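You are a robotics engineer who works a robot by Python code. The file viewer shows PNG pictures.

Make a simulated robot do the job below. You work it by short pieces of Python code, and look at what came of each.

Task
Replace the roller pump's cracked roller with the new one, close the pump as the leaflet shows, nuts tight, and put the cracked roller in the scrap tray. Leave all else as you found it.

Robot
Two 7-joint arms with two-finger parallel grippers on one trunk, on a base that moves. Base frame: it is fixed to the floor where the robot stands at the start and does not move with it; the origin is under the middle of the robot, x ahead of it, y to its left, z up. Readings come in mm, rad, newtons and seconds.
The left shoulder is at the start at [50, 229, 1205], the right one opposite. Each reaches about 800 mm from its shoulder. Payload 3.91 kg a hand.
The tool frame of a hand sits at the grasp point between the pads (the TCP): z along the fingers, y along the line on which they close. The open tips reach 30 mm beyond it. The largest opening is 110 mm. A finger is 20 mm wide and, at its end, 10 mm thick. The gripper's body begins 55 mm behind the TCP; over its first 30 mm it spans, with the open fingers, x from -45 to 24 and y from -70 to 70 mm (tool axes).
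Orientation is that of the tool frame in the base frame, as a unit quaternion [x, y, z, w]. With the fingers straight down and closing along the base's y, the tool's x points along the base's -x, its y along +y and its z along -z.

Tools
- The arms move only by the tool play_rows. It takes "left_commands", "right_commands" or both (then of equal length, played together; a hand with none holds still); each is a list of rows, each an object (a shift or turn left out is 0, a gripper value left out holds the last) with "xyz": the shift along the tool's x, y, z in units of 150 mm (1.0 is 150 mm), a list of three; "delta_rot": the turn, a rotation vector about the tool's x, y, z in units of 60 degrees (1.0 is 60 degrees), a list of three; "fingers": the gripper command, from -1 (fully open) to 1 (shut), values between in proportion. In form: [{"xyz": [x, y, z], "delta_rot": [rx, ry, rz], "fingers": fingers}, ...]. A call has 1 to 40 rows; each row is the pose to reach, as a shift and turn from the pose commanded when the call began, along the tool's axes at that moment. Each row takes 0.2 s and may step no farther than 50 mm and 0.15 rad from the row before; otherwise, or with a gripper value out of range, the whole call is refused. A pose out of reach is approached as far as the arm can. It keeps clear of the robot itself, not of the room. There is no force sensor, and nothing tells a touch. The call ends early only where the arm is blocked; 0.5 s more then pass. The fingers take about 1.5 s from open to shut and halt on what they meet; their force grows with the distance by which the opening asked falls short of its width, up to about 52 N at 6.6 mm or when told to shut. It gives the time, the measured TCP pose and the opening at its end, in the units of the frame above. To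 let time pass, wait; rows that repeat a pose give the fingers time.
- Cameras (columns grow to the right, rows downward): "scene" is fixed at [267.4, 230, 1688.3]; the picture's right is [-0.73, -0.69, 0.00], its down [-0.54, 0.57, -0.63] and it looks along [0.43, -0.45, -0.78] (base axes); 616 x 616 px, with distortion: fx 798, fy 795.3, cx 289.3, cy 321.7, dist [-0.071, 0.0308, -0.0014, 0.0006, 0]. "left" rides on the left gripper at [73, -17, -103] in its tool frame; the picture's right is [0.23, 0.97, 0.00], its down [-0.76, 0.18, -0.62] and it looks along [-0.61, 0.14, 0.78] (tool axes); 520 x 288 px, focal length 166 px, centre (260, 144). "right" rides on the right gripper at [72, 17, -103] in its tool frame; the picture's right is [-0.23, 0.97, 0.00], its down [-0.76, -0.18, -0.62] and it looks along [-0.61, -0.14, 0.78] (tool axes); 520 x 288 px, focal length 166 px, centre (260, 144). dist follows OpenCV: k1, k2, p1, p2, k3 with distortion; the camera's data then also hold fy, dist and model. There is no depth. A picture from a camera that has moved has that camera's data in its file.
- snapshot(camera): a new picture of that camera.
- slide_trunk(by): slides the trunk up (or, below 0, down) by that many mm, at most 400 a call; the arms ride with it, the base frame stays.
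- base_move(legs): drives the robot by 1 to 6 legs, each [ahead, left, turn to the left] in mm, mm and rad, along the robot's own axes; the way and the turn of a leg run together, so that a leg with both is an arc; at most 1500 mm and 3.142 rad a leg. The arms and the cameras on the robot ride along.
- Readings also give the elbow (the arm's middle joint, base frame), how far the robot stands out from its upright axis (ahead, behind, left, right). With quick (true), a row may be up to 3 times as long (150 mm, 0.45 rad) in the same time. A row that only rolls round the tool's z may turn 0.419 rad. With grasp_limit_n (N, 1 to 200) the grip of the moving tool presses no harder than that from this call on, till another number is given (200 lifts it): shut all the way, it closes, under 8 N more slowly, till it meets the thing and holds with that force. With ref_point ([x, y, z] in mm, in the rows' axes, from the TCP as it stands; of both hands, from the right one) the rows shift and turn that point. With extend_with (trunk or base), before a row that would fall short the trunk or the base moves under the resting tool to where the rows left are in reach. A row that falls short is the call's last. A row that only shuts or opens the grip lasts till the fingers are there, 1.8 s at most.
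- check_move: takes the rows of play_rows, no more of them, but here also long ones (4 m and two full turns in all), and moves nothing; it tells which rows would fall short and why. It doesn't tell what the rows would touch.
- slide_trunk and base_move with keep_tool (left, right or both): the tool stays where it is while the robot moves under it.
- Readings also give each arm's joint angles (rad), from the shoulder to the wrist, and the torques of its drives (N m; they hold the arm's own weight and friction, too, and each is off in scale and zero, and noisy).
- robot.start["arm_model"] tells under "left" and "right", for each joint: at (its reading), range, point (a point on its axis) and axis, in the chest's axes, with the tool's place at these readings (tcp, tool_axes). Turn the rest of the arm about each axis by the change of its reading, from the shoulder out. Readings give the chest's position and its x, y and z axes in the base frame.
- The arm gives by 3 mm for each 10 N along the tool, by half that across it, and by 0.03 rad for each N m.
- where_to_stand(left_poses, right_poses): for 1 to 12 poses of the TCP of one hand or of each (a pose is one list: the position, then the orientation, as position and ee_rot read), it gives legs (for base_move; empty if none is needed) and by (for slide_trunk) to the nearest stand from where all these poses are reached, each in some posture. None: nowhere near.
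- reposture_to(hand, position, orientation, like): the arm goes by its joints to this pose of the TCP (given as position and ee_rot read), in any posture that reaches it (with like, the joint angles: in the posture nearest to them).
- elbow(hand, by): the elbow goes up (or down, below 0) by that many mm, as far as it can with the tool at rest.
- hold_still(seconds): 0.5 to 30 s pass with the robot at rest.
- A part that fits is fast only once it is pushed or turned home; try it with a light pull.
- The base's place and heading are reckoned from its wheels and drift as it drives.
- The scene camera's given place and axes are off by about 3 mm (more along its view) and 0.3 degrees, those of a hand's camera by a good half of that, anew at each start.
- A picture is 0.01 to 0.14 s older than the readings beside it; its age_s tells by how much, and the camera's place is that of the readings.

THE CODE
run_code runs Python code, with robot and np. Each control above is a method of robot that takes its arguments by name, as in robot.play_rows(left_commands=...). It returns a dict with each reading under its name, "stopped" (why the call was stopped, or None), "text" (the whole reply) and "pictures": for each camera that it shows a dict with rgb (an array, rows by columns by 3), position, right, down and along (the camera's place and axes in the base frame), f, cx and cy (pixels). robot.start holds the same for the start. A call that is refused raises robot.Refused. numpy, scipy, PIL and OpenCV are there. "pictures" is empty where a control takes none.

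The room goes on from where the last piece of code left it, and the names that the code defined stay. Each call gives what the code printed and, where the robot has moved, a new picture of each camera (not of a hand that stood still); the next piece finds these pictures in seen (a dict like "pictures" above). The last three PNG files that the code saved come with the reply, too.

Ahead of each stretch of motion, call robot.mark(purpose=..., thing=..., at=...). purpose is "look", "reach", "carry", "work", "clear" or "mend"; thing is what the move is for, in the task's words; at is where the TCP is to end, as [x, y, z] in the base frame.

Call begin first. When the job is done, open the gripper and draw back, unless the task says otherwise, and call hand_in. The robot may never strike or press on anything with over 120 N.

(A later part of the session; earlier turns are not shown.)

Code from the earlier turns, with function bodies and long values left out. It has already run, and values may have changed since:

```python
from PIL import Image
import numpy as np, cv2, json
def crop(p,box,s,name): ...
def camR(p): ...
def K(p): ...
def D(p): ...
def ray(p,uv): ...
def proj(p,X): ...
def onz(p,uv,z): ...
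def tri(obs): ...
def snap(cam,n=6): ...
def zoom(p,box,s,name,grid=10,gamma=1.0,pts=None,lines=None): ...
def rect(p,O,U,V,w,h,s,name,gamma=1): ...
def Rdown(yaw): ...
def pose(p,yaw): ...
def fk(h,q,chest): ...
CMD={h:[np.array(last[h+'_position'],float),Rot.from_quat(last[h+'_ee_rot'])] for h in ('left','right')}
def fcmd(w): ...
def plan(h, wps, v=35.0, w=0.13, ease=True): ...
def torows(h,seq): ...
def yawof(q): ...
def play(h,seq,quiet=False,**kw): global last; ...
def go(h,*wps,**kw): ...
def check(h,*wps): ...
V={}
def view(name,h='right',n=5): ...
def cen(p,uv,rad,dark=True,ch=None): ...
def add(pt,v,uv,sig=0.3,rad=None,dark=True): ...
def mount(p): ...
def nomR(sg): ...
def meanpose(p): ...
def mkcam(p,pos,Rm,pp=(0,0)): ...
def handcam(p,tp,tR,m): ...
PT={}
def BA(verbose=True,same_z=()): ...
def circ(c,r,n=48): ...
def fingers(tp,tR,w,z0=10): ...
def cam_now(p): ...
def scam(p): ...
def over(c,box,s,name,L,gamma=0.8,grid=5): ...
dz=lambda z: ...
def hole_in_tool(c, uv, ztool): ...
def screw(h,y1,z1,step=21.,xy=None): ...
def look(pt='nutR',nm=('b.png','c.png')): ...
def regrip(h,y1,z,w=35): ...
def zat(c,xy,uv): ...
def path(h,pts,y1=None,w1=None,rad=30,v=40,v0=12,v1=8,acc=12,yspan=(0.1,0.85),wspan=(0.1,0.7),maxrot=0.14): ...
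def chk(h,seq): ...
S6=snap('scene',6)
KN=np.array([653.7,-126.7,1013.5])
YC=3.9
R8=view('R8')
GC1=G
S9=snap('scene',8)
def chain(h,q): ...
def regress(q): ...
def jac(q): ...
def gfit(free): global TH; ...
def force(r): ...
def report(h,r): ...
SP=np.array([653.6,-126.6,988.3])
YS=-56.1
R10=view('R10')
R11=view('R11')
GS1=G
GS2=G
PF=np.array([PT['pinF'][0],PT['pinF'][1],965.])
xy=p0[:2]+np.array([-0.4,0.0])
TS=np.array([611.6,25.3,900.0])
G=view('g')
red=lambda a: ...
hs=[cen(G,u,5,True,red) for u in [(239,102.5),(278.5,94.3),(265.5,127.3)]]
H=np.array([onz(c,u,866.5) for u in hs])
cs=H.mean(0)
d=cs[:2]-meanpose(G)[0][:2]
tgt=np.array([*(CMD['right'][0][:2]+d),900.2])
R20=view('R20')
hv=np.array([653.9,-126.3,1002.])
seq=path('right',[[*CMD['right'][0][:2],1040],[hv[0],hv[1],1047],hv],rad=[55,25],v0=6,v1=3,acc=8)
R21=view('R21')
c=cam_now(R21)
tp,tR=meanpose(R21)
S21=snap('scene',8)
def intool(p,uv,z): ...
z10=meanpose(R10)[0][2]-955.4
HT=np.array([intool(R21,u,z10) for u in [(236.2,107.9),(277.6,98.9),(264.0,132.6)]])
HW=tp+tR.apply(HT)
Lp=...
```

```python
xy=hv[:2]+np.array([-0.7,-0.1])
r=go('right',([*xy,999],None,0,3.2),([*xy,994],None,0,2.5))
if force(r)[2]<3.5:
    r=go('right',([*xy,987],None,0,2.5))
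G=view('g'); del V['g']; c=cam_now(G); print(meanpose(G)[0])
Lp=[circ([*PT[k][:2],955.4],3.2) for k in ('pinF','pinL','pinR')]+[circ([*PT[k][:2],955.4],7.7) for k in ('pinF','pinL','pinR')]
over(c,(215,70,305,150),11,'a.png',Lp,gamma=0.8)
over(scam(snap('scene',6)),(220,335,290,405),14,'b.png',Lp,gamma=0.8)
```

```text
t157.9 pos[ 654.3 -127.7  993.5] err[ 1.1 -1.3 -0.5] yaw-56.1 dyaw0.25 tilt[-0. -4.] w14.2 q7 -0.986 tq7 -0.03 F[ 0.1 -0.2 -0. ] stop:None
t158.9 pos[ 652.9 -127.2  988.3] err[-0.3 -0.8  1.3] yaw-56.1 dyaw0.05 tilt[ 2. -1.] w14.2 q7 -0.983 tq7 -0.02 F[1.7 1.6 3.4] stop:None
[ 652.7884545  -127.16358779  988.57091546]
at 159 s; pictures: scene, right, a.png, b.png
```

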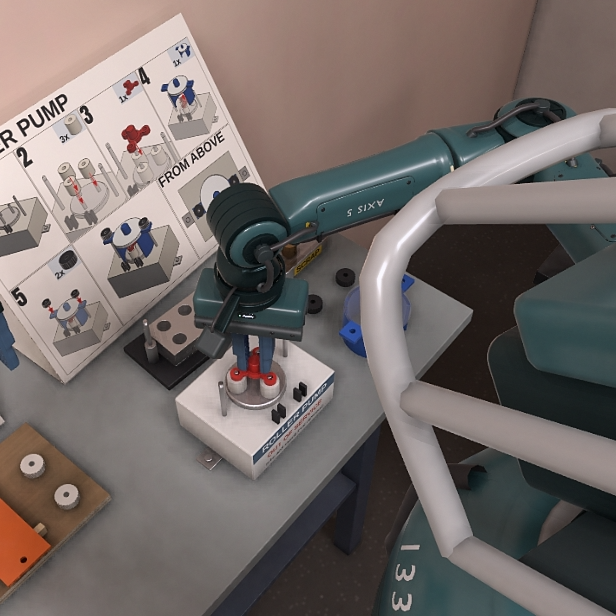

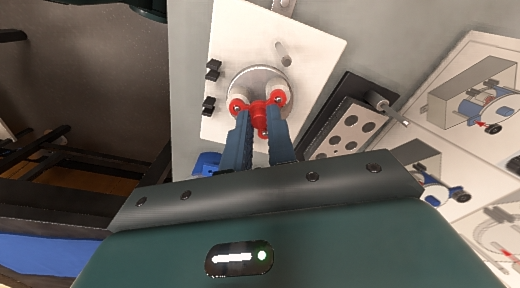

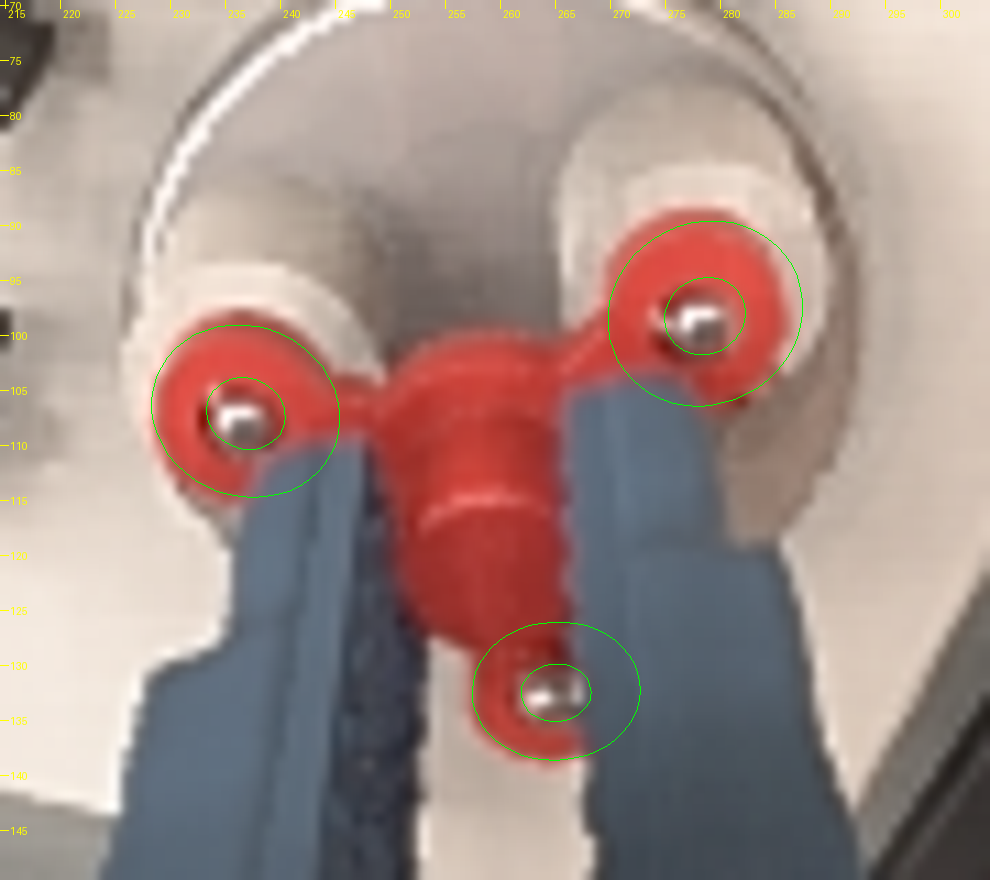

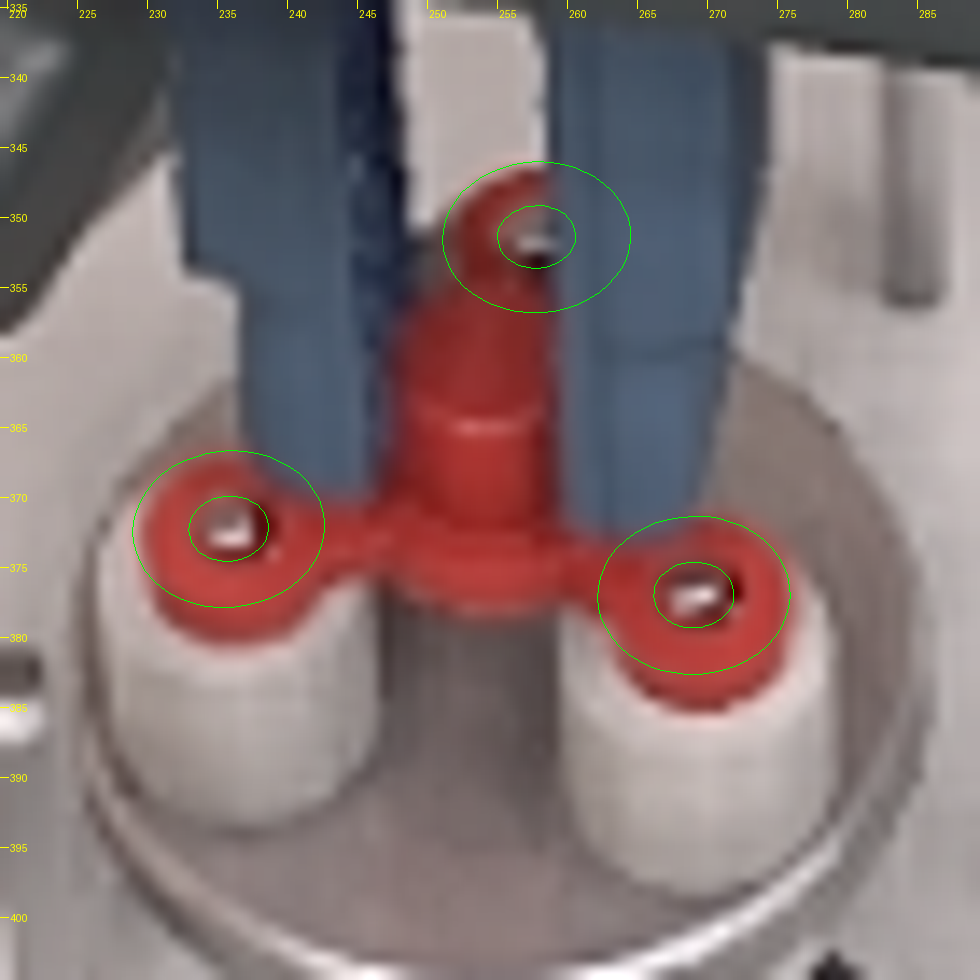

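```python
robot.mark(purpose="clear",thing="red spider",at=[653,-126.5,1020])
go('right',([*xy,988.4],None,0),(None,None,27))
TC=np.array([628,-319.8,953.])
robot.mark(purpose="reach",thing="pump cover",at=TC.tolist())
seq=path('right',[[*xy,1048],[TC[0],TC[1],1042],TC+dz(14)],y1=YC,w1=32,rad=[28,50],v0=5,v1=3,acc=8,yspan=(0.12,0.8),wspan=(0.2,0.7))
print(np.array([s[0] for s in seq]).round(0).tolist())
play('right',seq)
G=view('g'); del V['g']; c=cam_now(G); print(meanpose(G)[0])
S22=snap('scene',8)
zoom(G,(180,55,345,160),8,'a.png',gamma=0.7,grid=5)
a=np.hstack([S9['rgb'][335:410,218:292],S22['rgb'][335:410,218:292]]); Image.fromarray(a).resize((a.shape[1]*9,a.shape[0]*9),Image.BICUBIC).save('b.png')
```

```text
t159.6 pos[ 652.7 -127.5  988.1] err[-0.5 -1.1 -0.3] yaw-56.1 dyaw0.05 tilt[ 2. -1.] w27.2 q7 -0.983 tq7 -0.04 F[ 0.3  0.1 -0. ] stop:None
[[653.0, -126.0, 997.0], [653.0, -126.0, 1013.0], [653.0, -130.0, 1036.0], [650.0, -152.0, 1047.0], [647.0, -178.0, 1046.0], [643.0, -204.0, 1046.0], [640.0, -230.0, 1045.0], [636.0, -256.0, 1044.0], [633.0, -282.0, 1042.0], [630.0, -305.0, 1032.0], [628.0, -317.0, 1013.0], [628.0, -320.0, 995.0], [628.0, -320.0, 981.0], [628.0, -320.0, 972.0], [628.0, -320.0, 967.0]]
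t163.0 pos[ 628.1 -319.7  966.6] err[ 0.1  0.1 -0.4] yaw3.9 dyaw-0.12 tilt[0. 0.] w31.1 q7 -2.468 tq7 0.02 F[ 0.2  0.2 -0.6] stop:None
[ 628.06364373 -320.12455316  966.56977685]
at 163 s; pictures: scene, right, a.png, b.png
```

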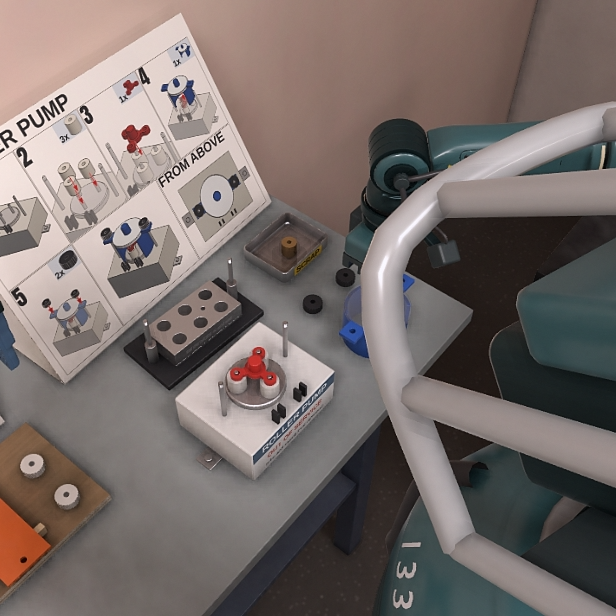

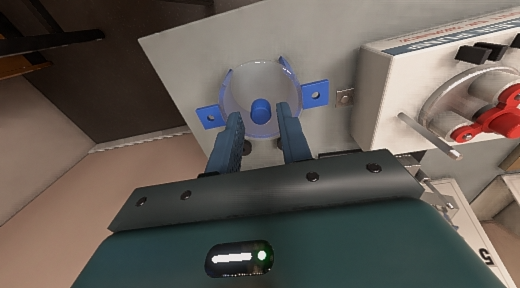

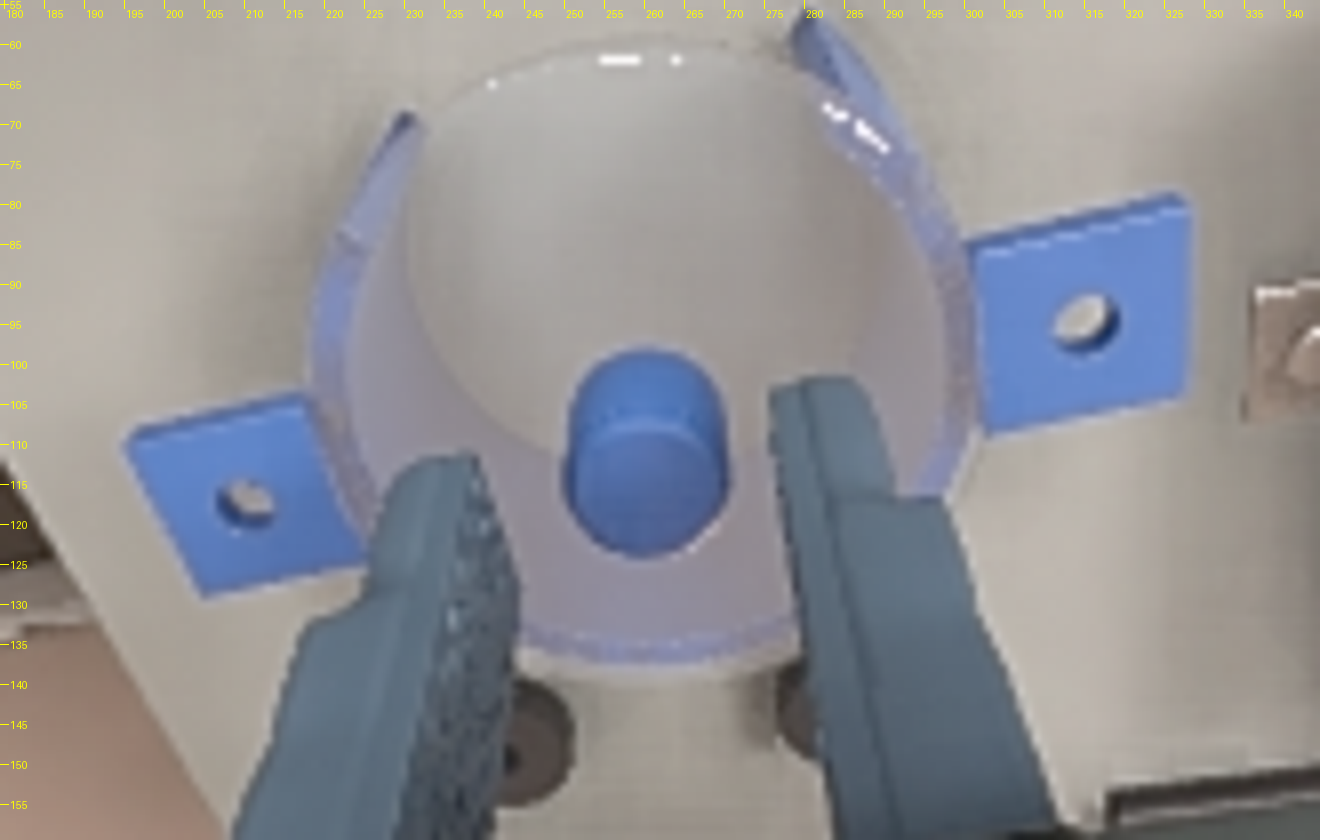

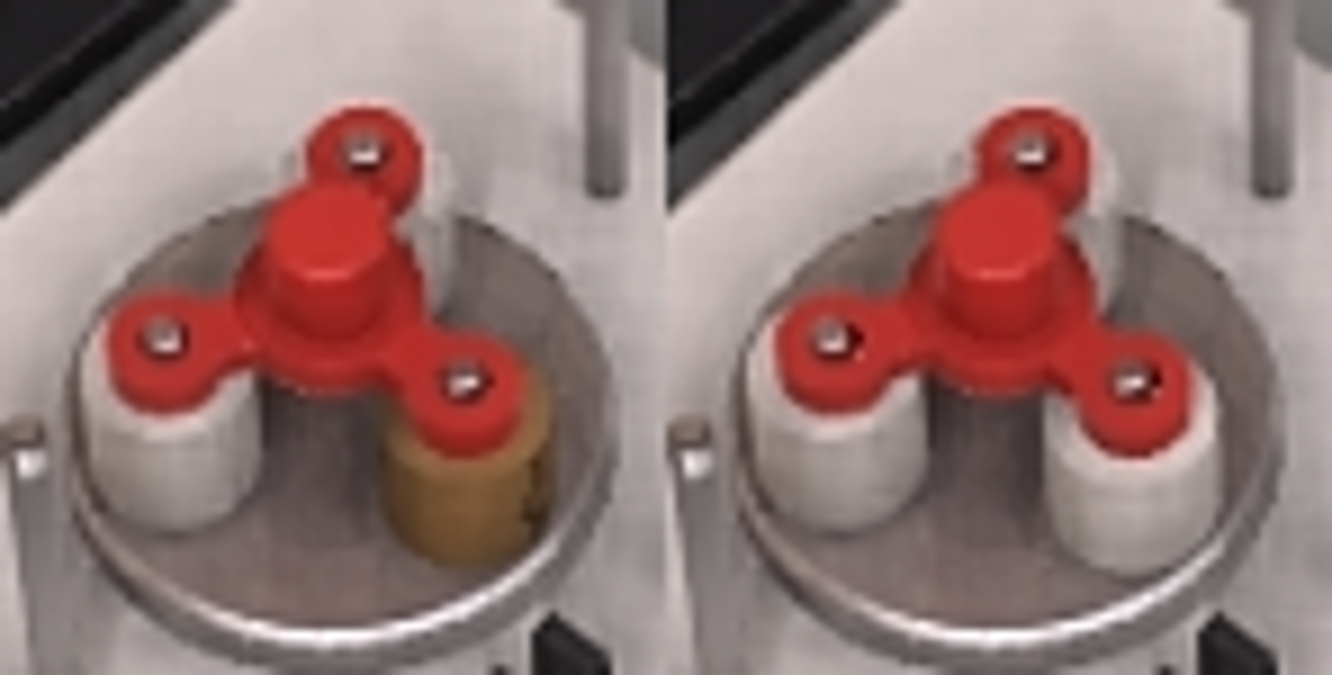

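```python
go('right',([628,-319.5,953.2],None,30,5),(None,None,0))
R23=view('R23'); print(meanpose(R23)[0])
blue=lambda a:a[...,2]-(a[...,0]+a[...,1])/2
for im in (R8,GC1,R23): print([cen(im,u,6.5,True,blue) for u in [(206.2,124.3),(317.8,101.3)]])
zoom(R23,(180,55,345,160),8,'a.png',gamma=0.7,grid=5)
robot.mark(purpose="carry",thing="pump cover",at=KN.tolist())
hv=np.array([653.2,-126.6,1086.])
seq=path('right',[[628,-319.5,1105],[hv[0],hv[1],1108],hv],rad=[55,18],v0=5,v1=5,acc=7,v=35)
print(np.array([s[0] for s in seq]).round(0).tolist())
```

```text
t164.5 pos[ 627.8 -318.9  952.7] err[-0.2  0.6 -0.5] yaw3.9 dyaw-0.12 tilt[0. 0.] w18.8 q7 -2.466 tq7 0.01 F[ 0.2  0.4 -0.1] stop:None
[ 627.84289666 -319.53938893  952.20099899]
[(np.float64(206.84), np.float64(124.52)), (np.float64(318.0), np.float64(100.84))]
[(np.float64(206.82), np.float64(124.64)), (np.float64(317.98), np.float64(100.82))]
[(np.float64(206.33), np.float64(125.04)), (np.float64(318.24), np.float64(101.21))]
[[628.0, -320.0, 962.0], [628.0, -320.0, 977.0], [628.0, -320.0, 998.0], [628.0, -320.0, 1027.0], [628.0, -319.0, 1060.0], [630.0, -306.0, 1091.0], [634.0, -276.0, 1105.0], [638.0, -242.0, 1106.0], [642.0, -212.0, 1107.0], [646.0, -185.0, 1107.0], [649.0, -162.0, 1107.0], [651.0, -144.0, 1108.0], [653.0, -130.0, 1103.0], [653.0, -127.0, 1093.0], [653.0, -127.0, 1086.0]]
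at 165 s; pictures: scene, right, a.png
```

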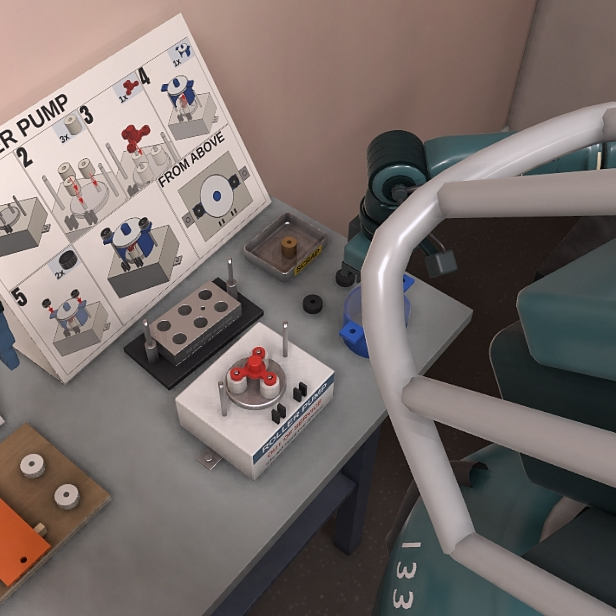

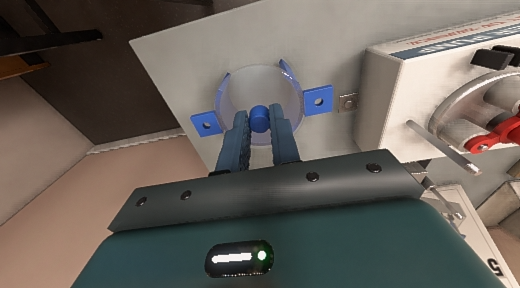

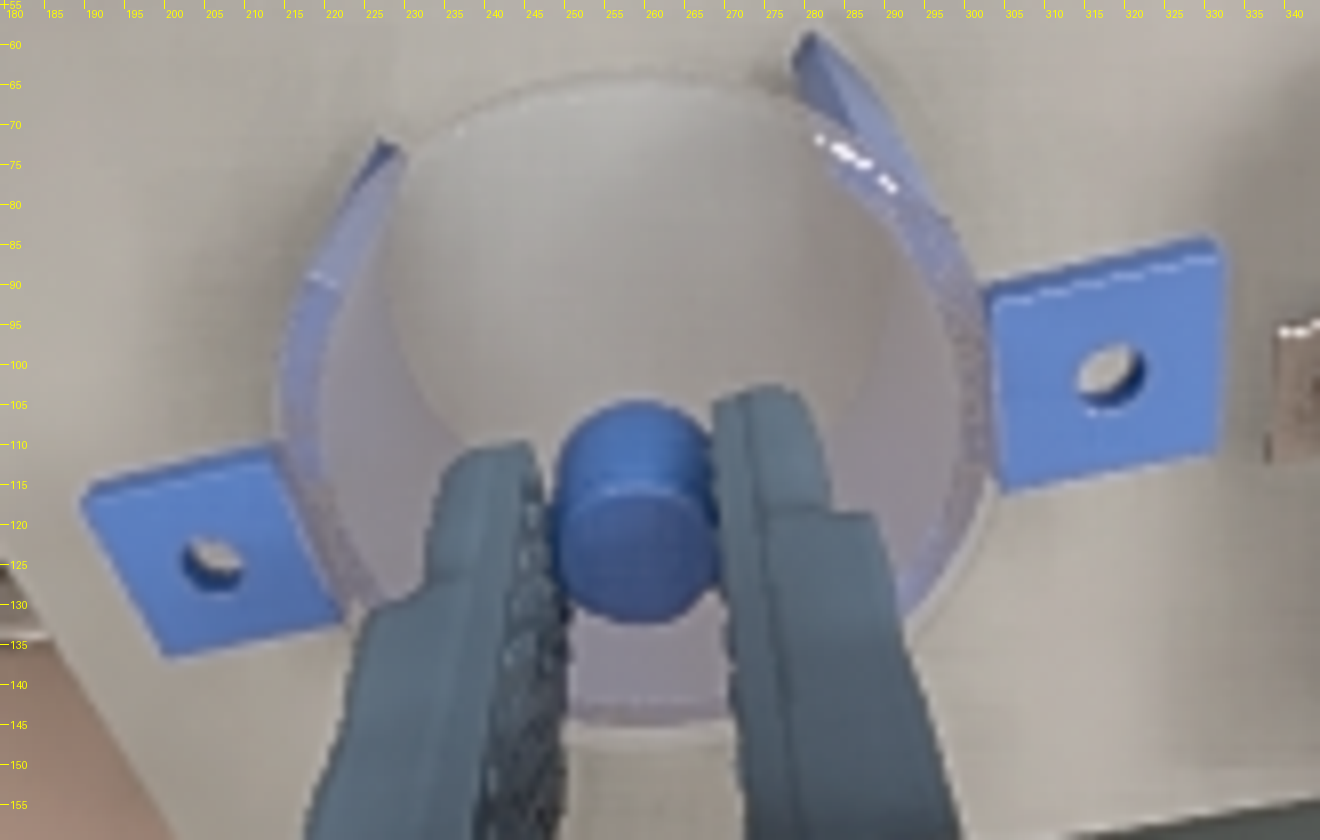

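```python
hv=np.array([653.4,-126.3,1026.5])
seq=seq+[(np.array([hv[0],hv[1],z]),YC,0) for z in (1078,1068,1057,1046,1037,1030,1026.5)]
play('right',seq)
R24=view('R24'); c=cam_now(R24); tp,tR=meanpose(R24); print(tp)
S24=snap('scene',8)
zE=32.5
HT=np.array([intool(R24,u,zE) for u in [(205.9,124.9),(318.0,101.6)]]); HW=tp+tR.apply(HT); print(HT,HW[:,:2]-np.array([PT[k][:2] for k in ('nutR','nutL')]))
Lp=[circ([*PT[k][:2],HW[0,2]],4) for k in ('nutR','nutL')]+[circ([*PT[k][:2],985],2.3) for k in ('nutR','nutL')]
over(c,(180,55,345,160),8,'a.png',Lp,gamma=0.8)
over(scam(S24),(200,295,305,400),11,'b.png',Lp,gamma=0.8)
```

```text
t169.2 pos[ 653.1 -127.4 1025.3] err[-0.3 -1.1 -1.2] yaw3.9 dyaw-0.12 tilt[0. 0.] w18.8 q7 -2.021 tq7 0.03 F[-0.1  0.1 -1. ] stop:None
[ 652.60804998 -126.95193465 1024.77785175]
[[  0.59853257 -52.78484701  32.5       ]
 [  0.66381285  53.2396815   32.5       ]] [[-1.95401946  0.74474803]
 [-1.73578331 -1.0670797 ]]
at 169 s; pictures: scene, right, a.png, b.png
```

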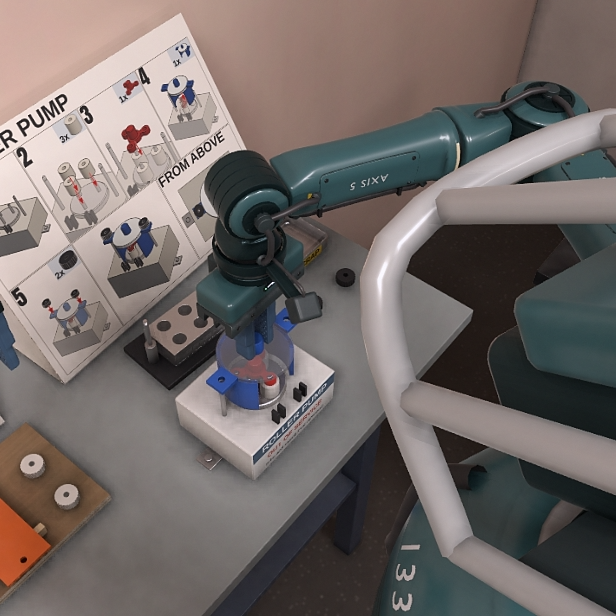

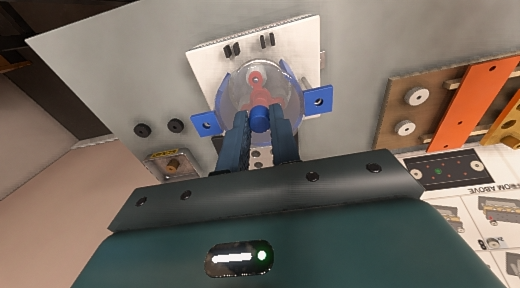

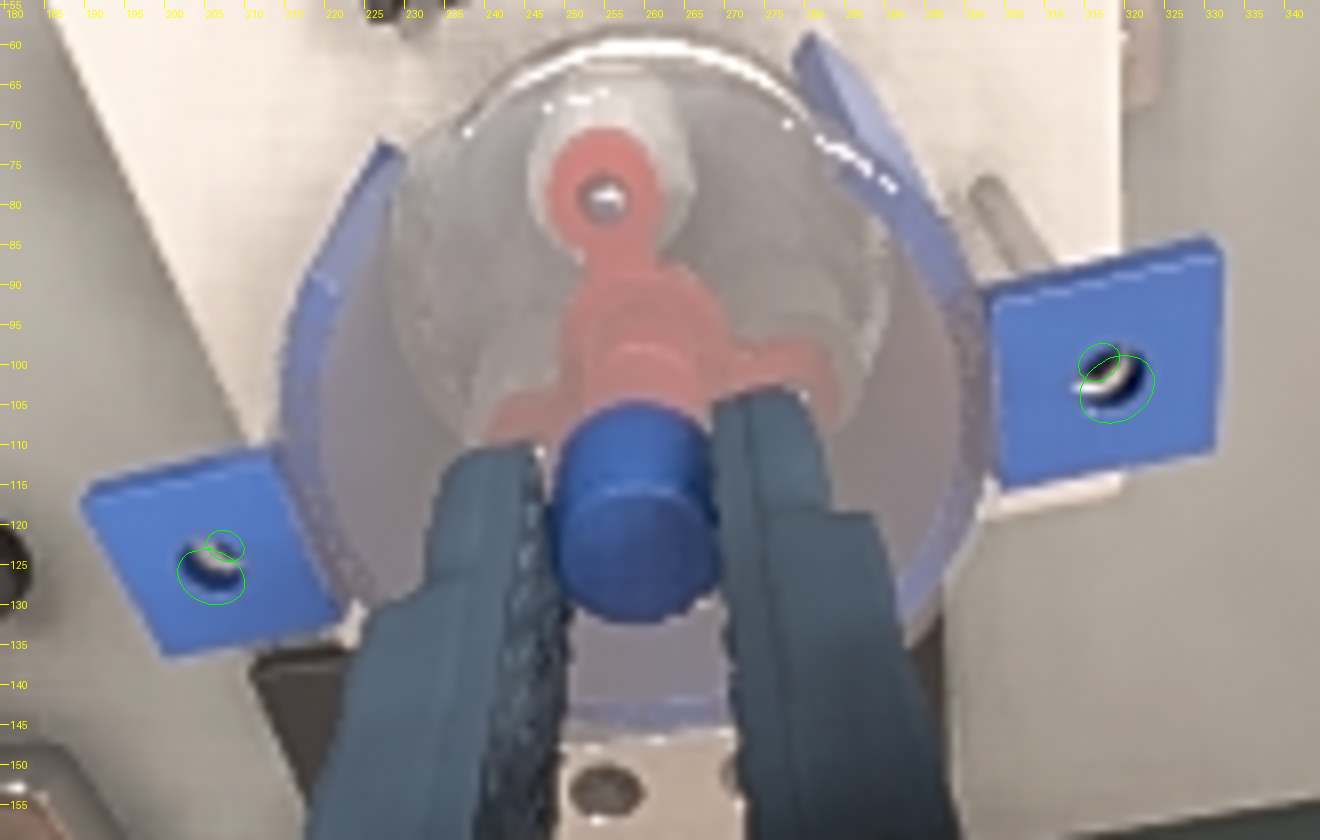

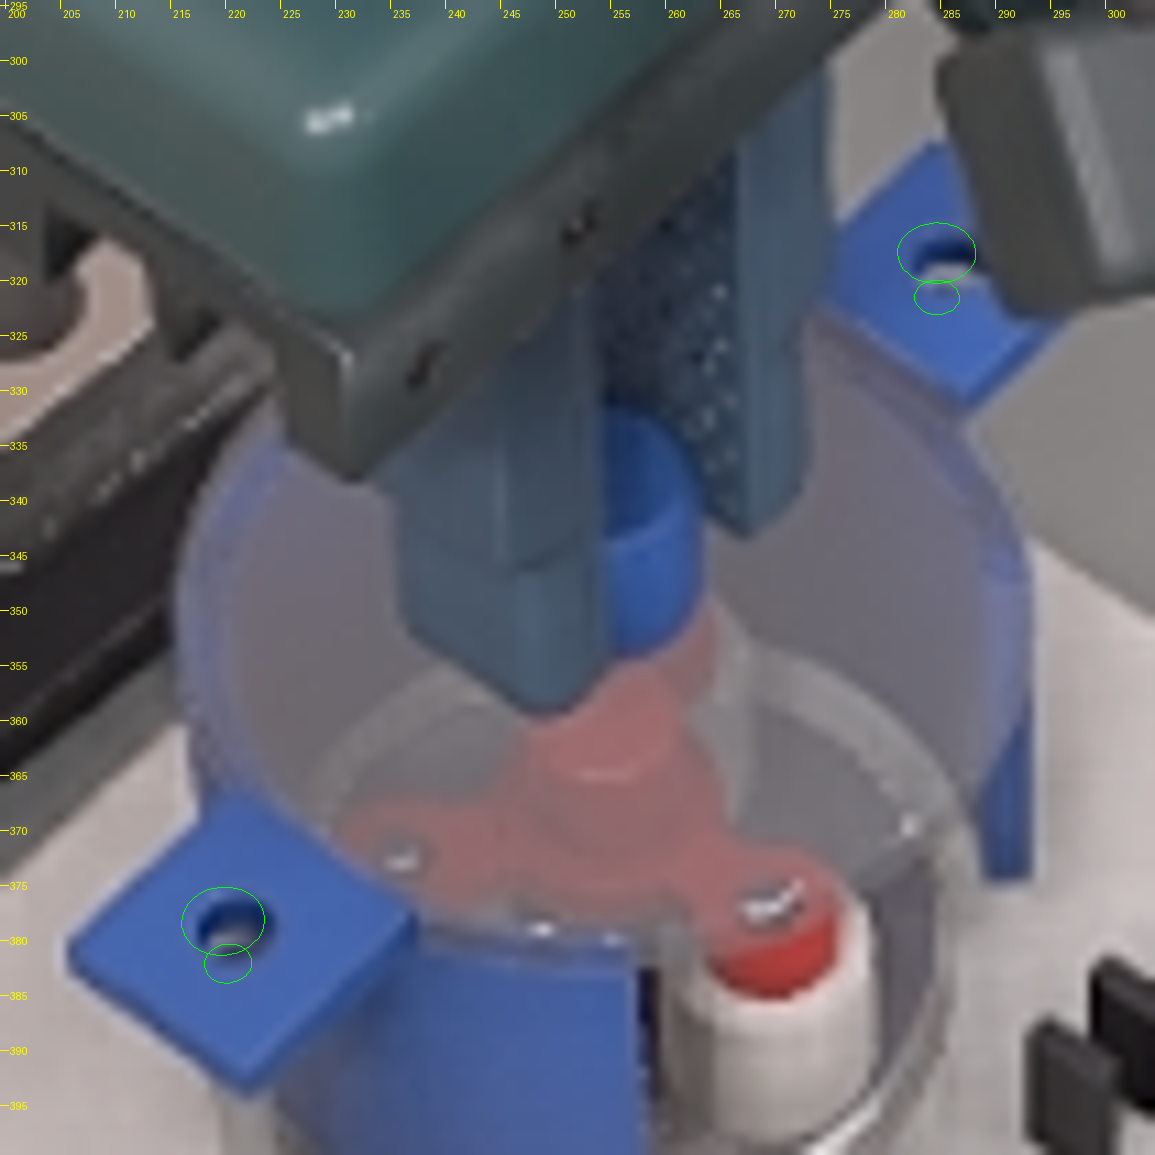

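```python
xy=hv[:2]+np.array([0.8,0.7])
r=go('right',([*xy,1024],None,0,3),([*xy,1018],None,0,3))
if force(r)[2]<3.5:
    r=go('right',([*xy,1011],None,0,2.5))
G=view('g'); del V['g']; c=cam_now(G); print(meanpose(G)[0])
over(c,(180,55,345,160),8,'a.png',Lp[2:],gamma=0.8)
Sx=snap('scene',6)
a=np.hstack([S6['rgb'][305:425,200:305],Sx['rgb'][305:425,200:305]]); Image.fromarray(a).resize((a.shape[1]*7,a.shape[0]*7),Image.BICUBIC).save('b.png')
```

```text
t170.3 pos[ 654.6 -126.8 1018.1] err[ 0.4 -1.2  0.1] yaw3.9 dyaw-0.12 tilt[-2. -0.] w18.8 q7 -2.025 tq7 0.0 F[-0.2 -0.1  0.4] stop:None
t171.1 pos[ 652.5 -125.3 1012.9] err[-1.7  0.3  1.9] yaw3.9 dyaw-0.12 tilt[0. 0.] w18.8 q7 -2.025 tq7 -0.06 F[ 0.  -1.3  2.4] stop:None
[ 652.51804508 -125.58507415 1012.52412477]
at 171 s; pictures: scene, right, a.png, b.png
```

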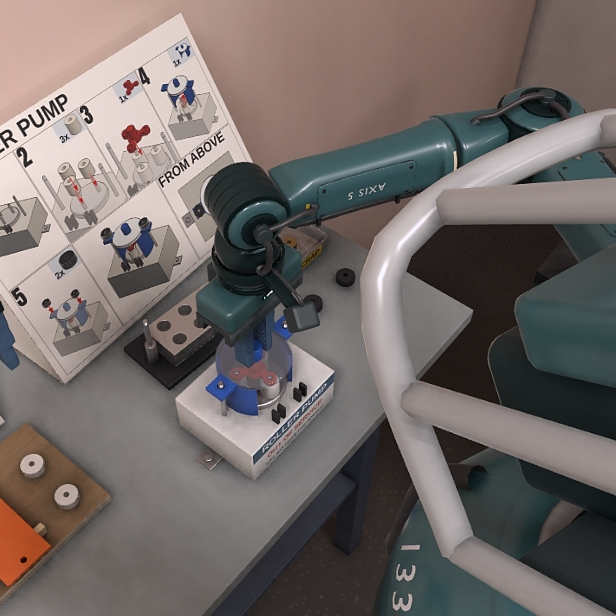

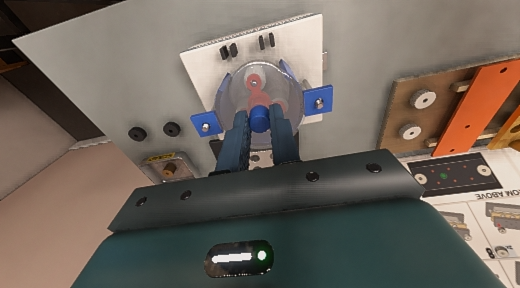

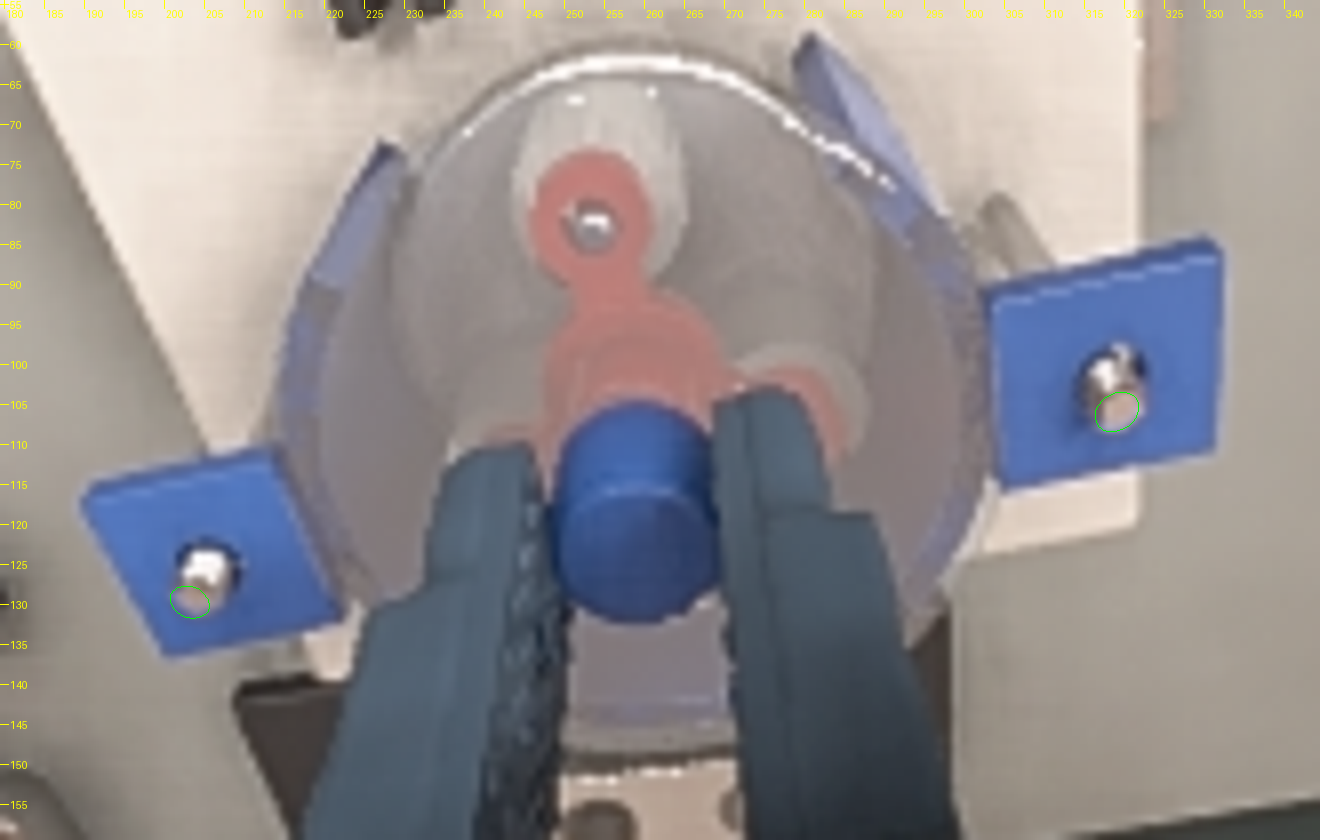

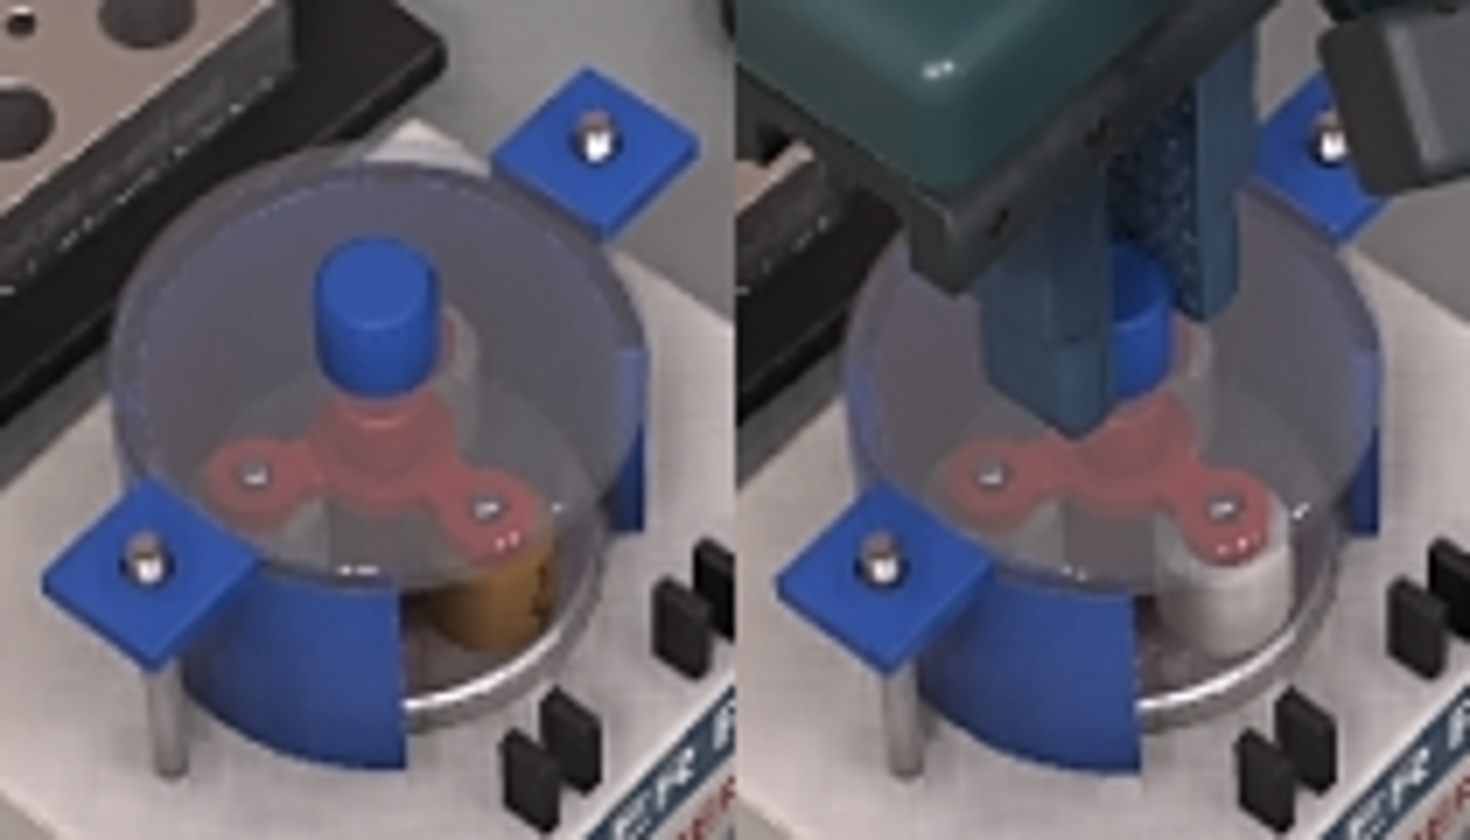

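```python
robot.mark(purpose="clear",thing="pump cover",at=[654,-126,1045])
go('right',([*xy,1012.6],None,0),(None,None,32))
TR=np.array([715.2,-294.6,895.8])
robot.mark(purpose="reach",thing="right nut",at=TR.tolist())
seq=path('right',[[*xy,1055],[TR[0],TR[1],1040],TR+dz(14)],y1=15,w1=37,rad=[22,55],v0=5,v1=3,acc=8,yspan=(0.12,0.8),wspan=(0.2,0.7))
print(np.array([s[0] for s in seq]).round(0).tolist())
play('right',seq)
G=view('g'); del V['g']; c=cam_now(G); print(meanpose(G)[0])
u=cen(G,proj(c,[715.2,-294.6,875.7]),6); X=onz(c,u,875.7); print(u,X)
S25=snap('scene',8)
zoom(G,(215,75,305,160),10,'a.png',gamma=0.6,pts=[u])
a=np.hstack([S6['rgb'][305:425,200:305],S25['rgb'][305:425,200:305]]); Image.fromarray(a).resize((a.shape[1]*7,a.shape[0]*7),Image.BICUBIC).save('b.png')
```

```text
t171.8 pos[ 653.6 -126.6 1012.8] err[-0.6 -1.   0.2] yaw3.9 dyaw-0.12 tilt[0. 0.] w32.7 q7 -2.028 tq7 -0.02 F[0.2 0.3 0. ] stop:None
[[654.0, -126.0, 1021.0], [654.0, -126.0, 1038.0], [660.0, -140.0, 1053.0], [670.0, -170.0, 1051.0], [683.0, -205.0, 1048.0], [696.0, -242.0, 1045.0], [708.0, -275.0, 1034.0], [714.0, -292.0, 1008.0], [715.0, -295.0, 980.0], [715.0, -295.0, 957.0], [715.0, -295.0, 939.0], [715.0, -295.0, 924.0], [715.0, -295.0, 915.0], [715.0, -295.0, 910.0]]
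t175.0 pos[ 713.5 -296.5  908.7] err[-1.7 -1.9 -1.1] yaw15.0 dyaw-0.05 tilt[2. 0.] w36.6 q7 -2.765 tq7 -0.08 F[-0.4 -0.   1.2] stop:None
[ 713.7593132  -295.82266466  909.1020294 ]
(np.float64(261.0), np.float64(115.69)) [ 715.57419449 -294.00130062  875.7       ]
at 175 s; pictures: scene, right, a.png, b.png
```

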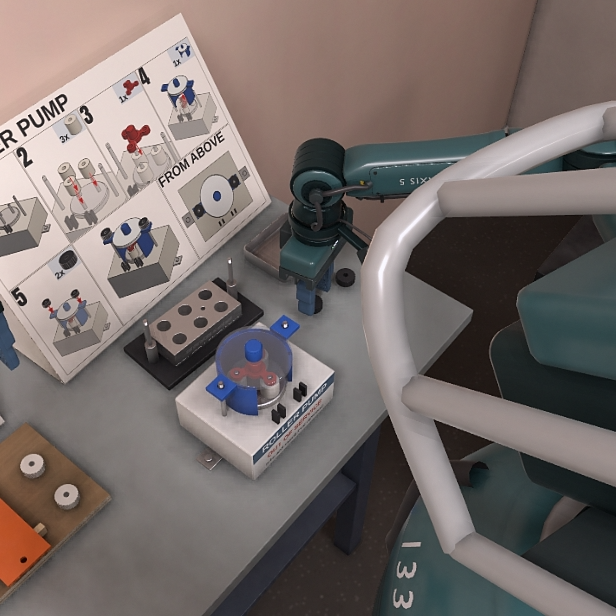

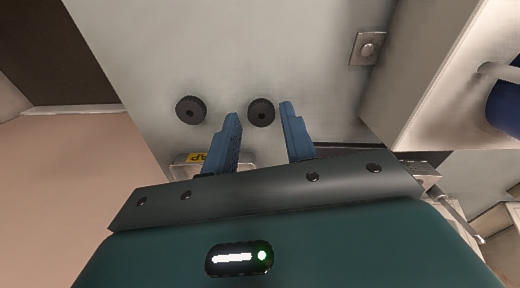

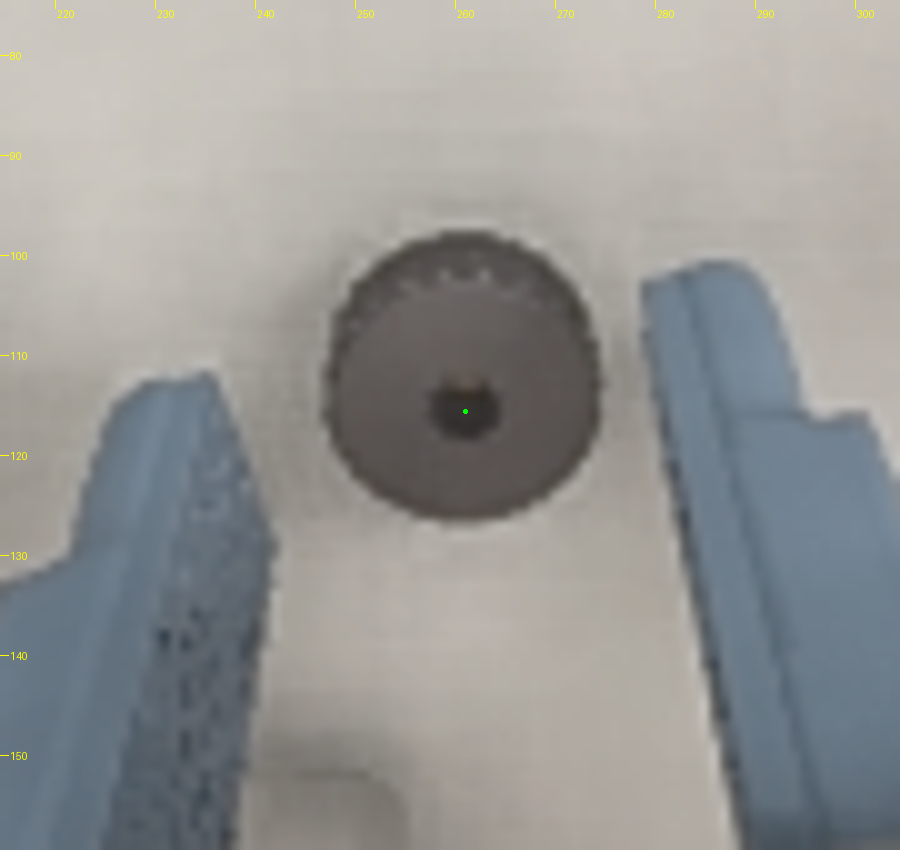

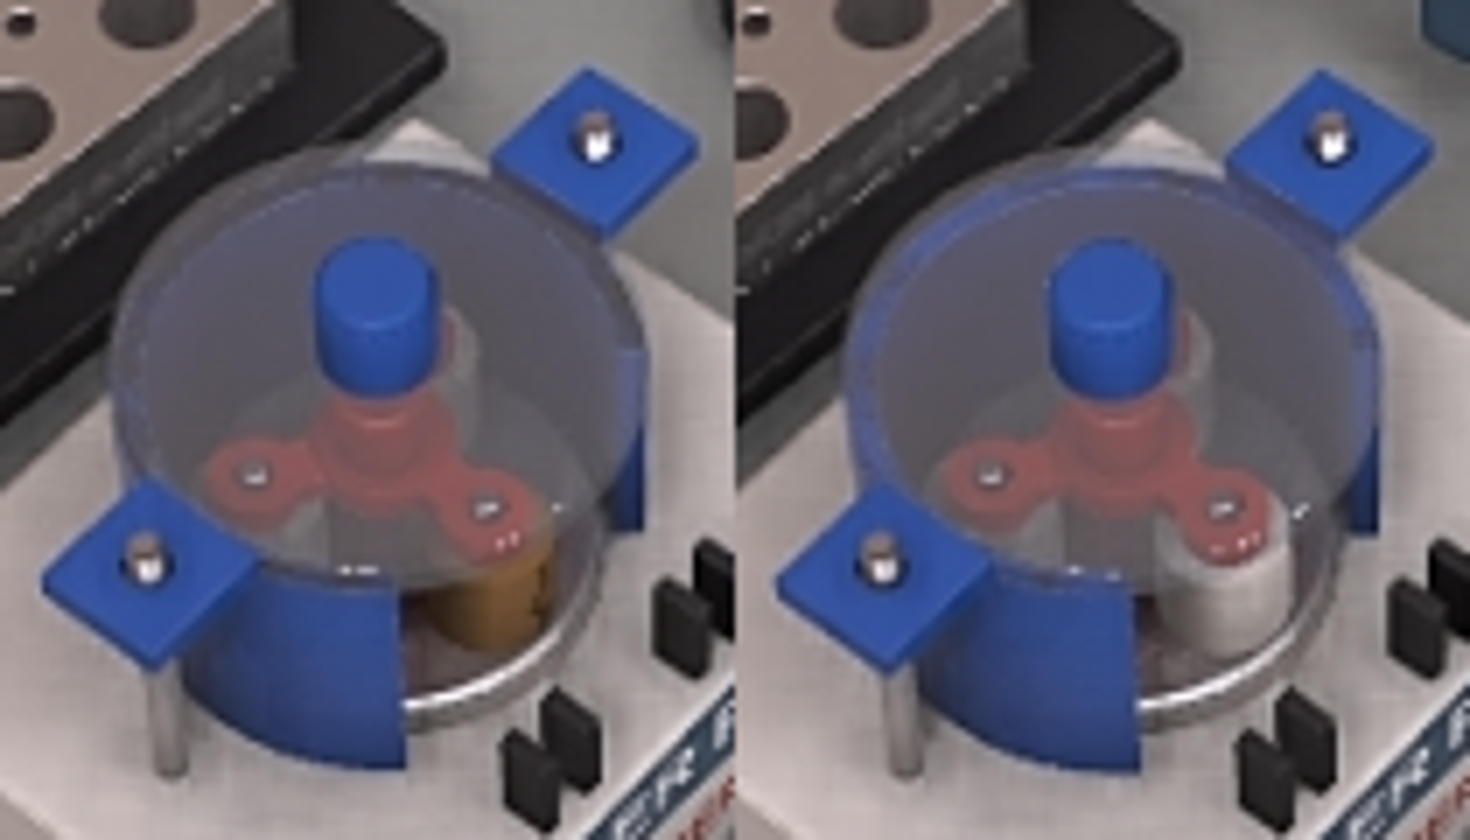

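```python
go('right',([716.3,-293.6,896.2],None,35,5),(None,None,0))
R26=view('R26'); tp,tR=meanpose(R26); zN=tp[2]-875.7
uh=cen(R26,(259.5,121.5),6.5); print(tp,uh,intool(R26,uh,zN))
robot.mark(purpose="carry",thing="right nut",at=[657.5,-180.4,1017])
hv=np.array([657.9,-179.9,1024.5])
seq=path('right',[[716.3,-293.6,1052],[hv[0],hv[1],1058],hv],y1=42,rad=[55,20],v0=6,v1=3,acc=8,yspan=(0.45,0.95))
print(np.array([s[0] for s in seq]).round(0).tolist())
play('right',seq)
R27=view('R27'); c=cam_now(R27); tp,tR=meanpose(R27)
uh=cen(R27,(259.5,121.5),6.5); hT=intool(R27,uh,zN); print(tp,uh,hT,(tp+tR.apply(hT))-PT['nutR'])
S27=snap('scene',8)
Lp=[circ([*PT['nutR'][:2],tp[2]-zN],12.5),circ([*PT['nutR'][:2],tp[2]-zN],3)]
over(c,(215,75,305,160),10,'a.png',Lp,gamma=0.6)
over(scam(S27),(255,285,315,345),14,'b.png',Lp,gamma=0.6)
```

```text
t176.3 pos[ 714.9 -294.1  895.5] err[-1.4 -0.5 -0.7] yaw15.0 dyaw-0.05 tilt[2. 0.] w24.3 q7 -2.766 tq7 -0.1 F[ 0.3  0.1 -0.1] stop:None
[ 715.14502368 -294.08383657  895.54038842] (np.float64(259.63), np.float64(121.93)) [-0.46331299  0.3640385  19.84038842]
[[716.0, -294.0, 906.0], [716.0, -294.0, 923.0], [716.0, -294.0, 948.0], [716.0, -294.0, 980.0], [715.0, -291.0, 1018.0], [705.0, -272.0, 1047.0], [691.0, -245.0, 1055.0], [678.0, -220.0, 1056.0], [668.0, -199.0, 1057.0], [660.0, -184.0, 1052.0], [658.0, -180.0, 1039.0], [658.0, -180.0, 1030.0], [658.0, -180.0, 1024.0]]
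t179.3 pos[ 657.9 -181.5 1022.9] err[ 0.  -1.6 -1.6] yaw42.0 dyaw-0.06 tilt[-2. -1.] w24.3 q7 -2.812 tq7 0.02 F[-0.1 -0.3  0.3] stop:None
[ 657.91158215 -181.02377839 1023.17730258] (np.float64(260.79), np.float64(122.03)) [-0.78853955  1.32200779 19.84038842] [0.08447277 0.86778098 9.78210876]
at 179 s; pictures: scene, right, a.png, b.png
```

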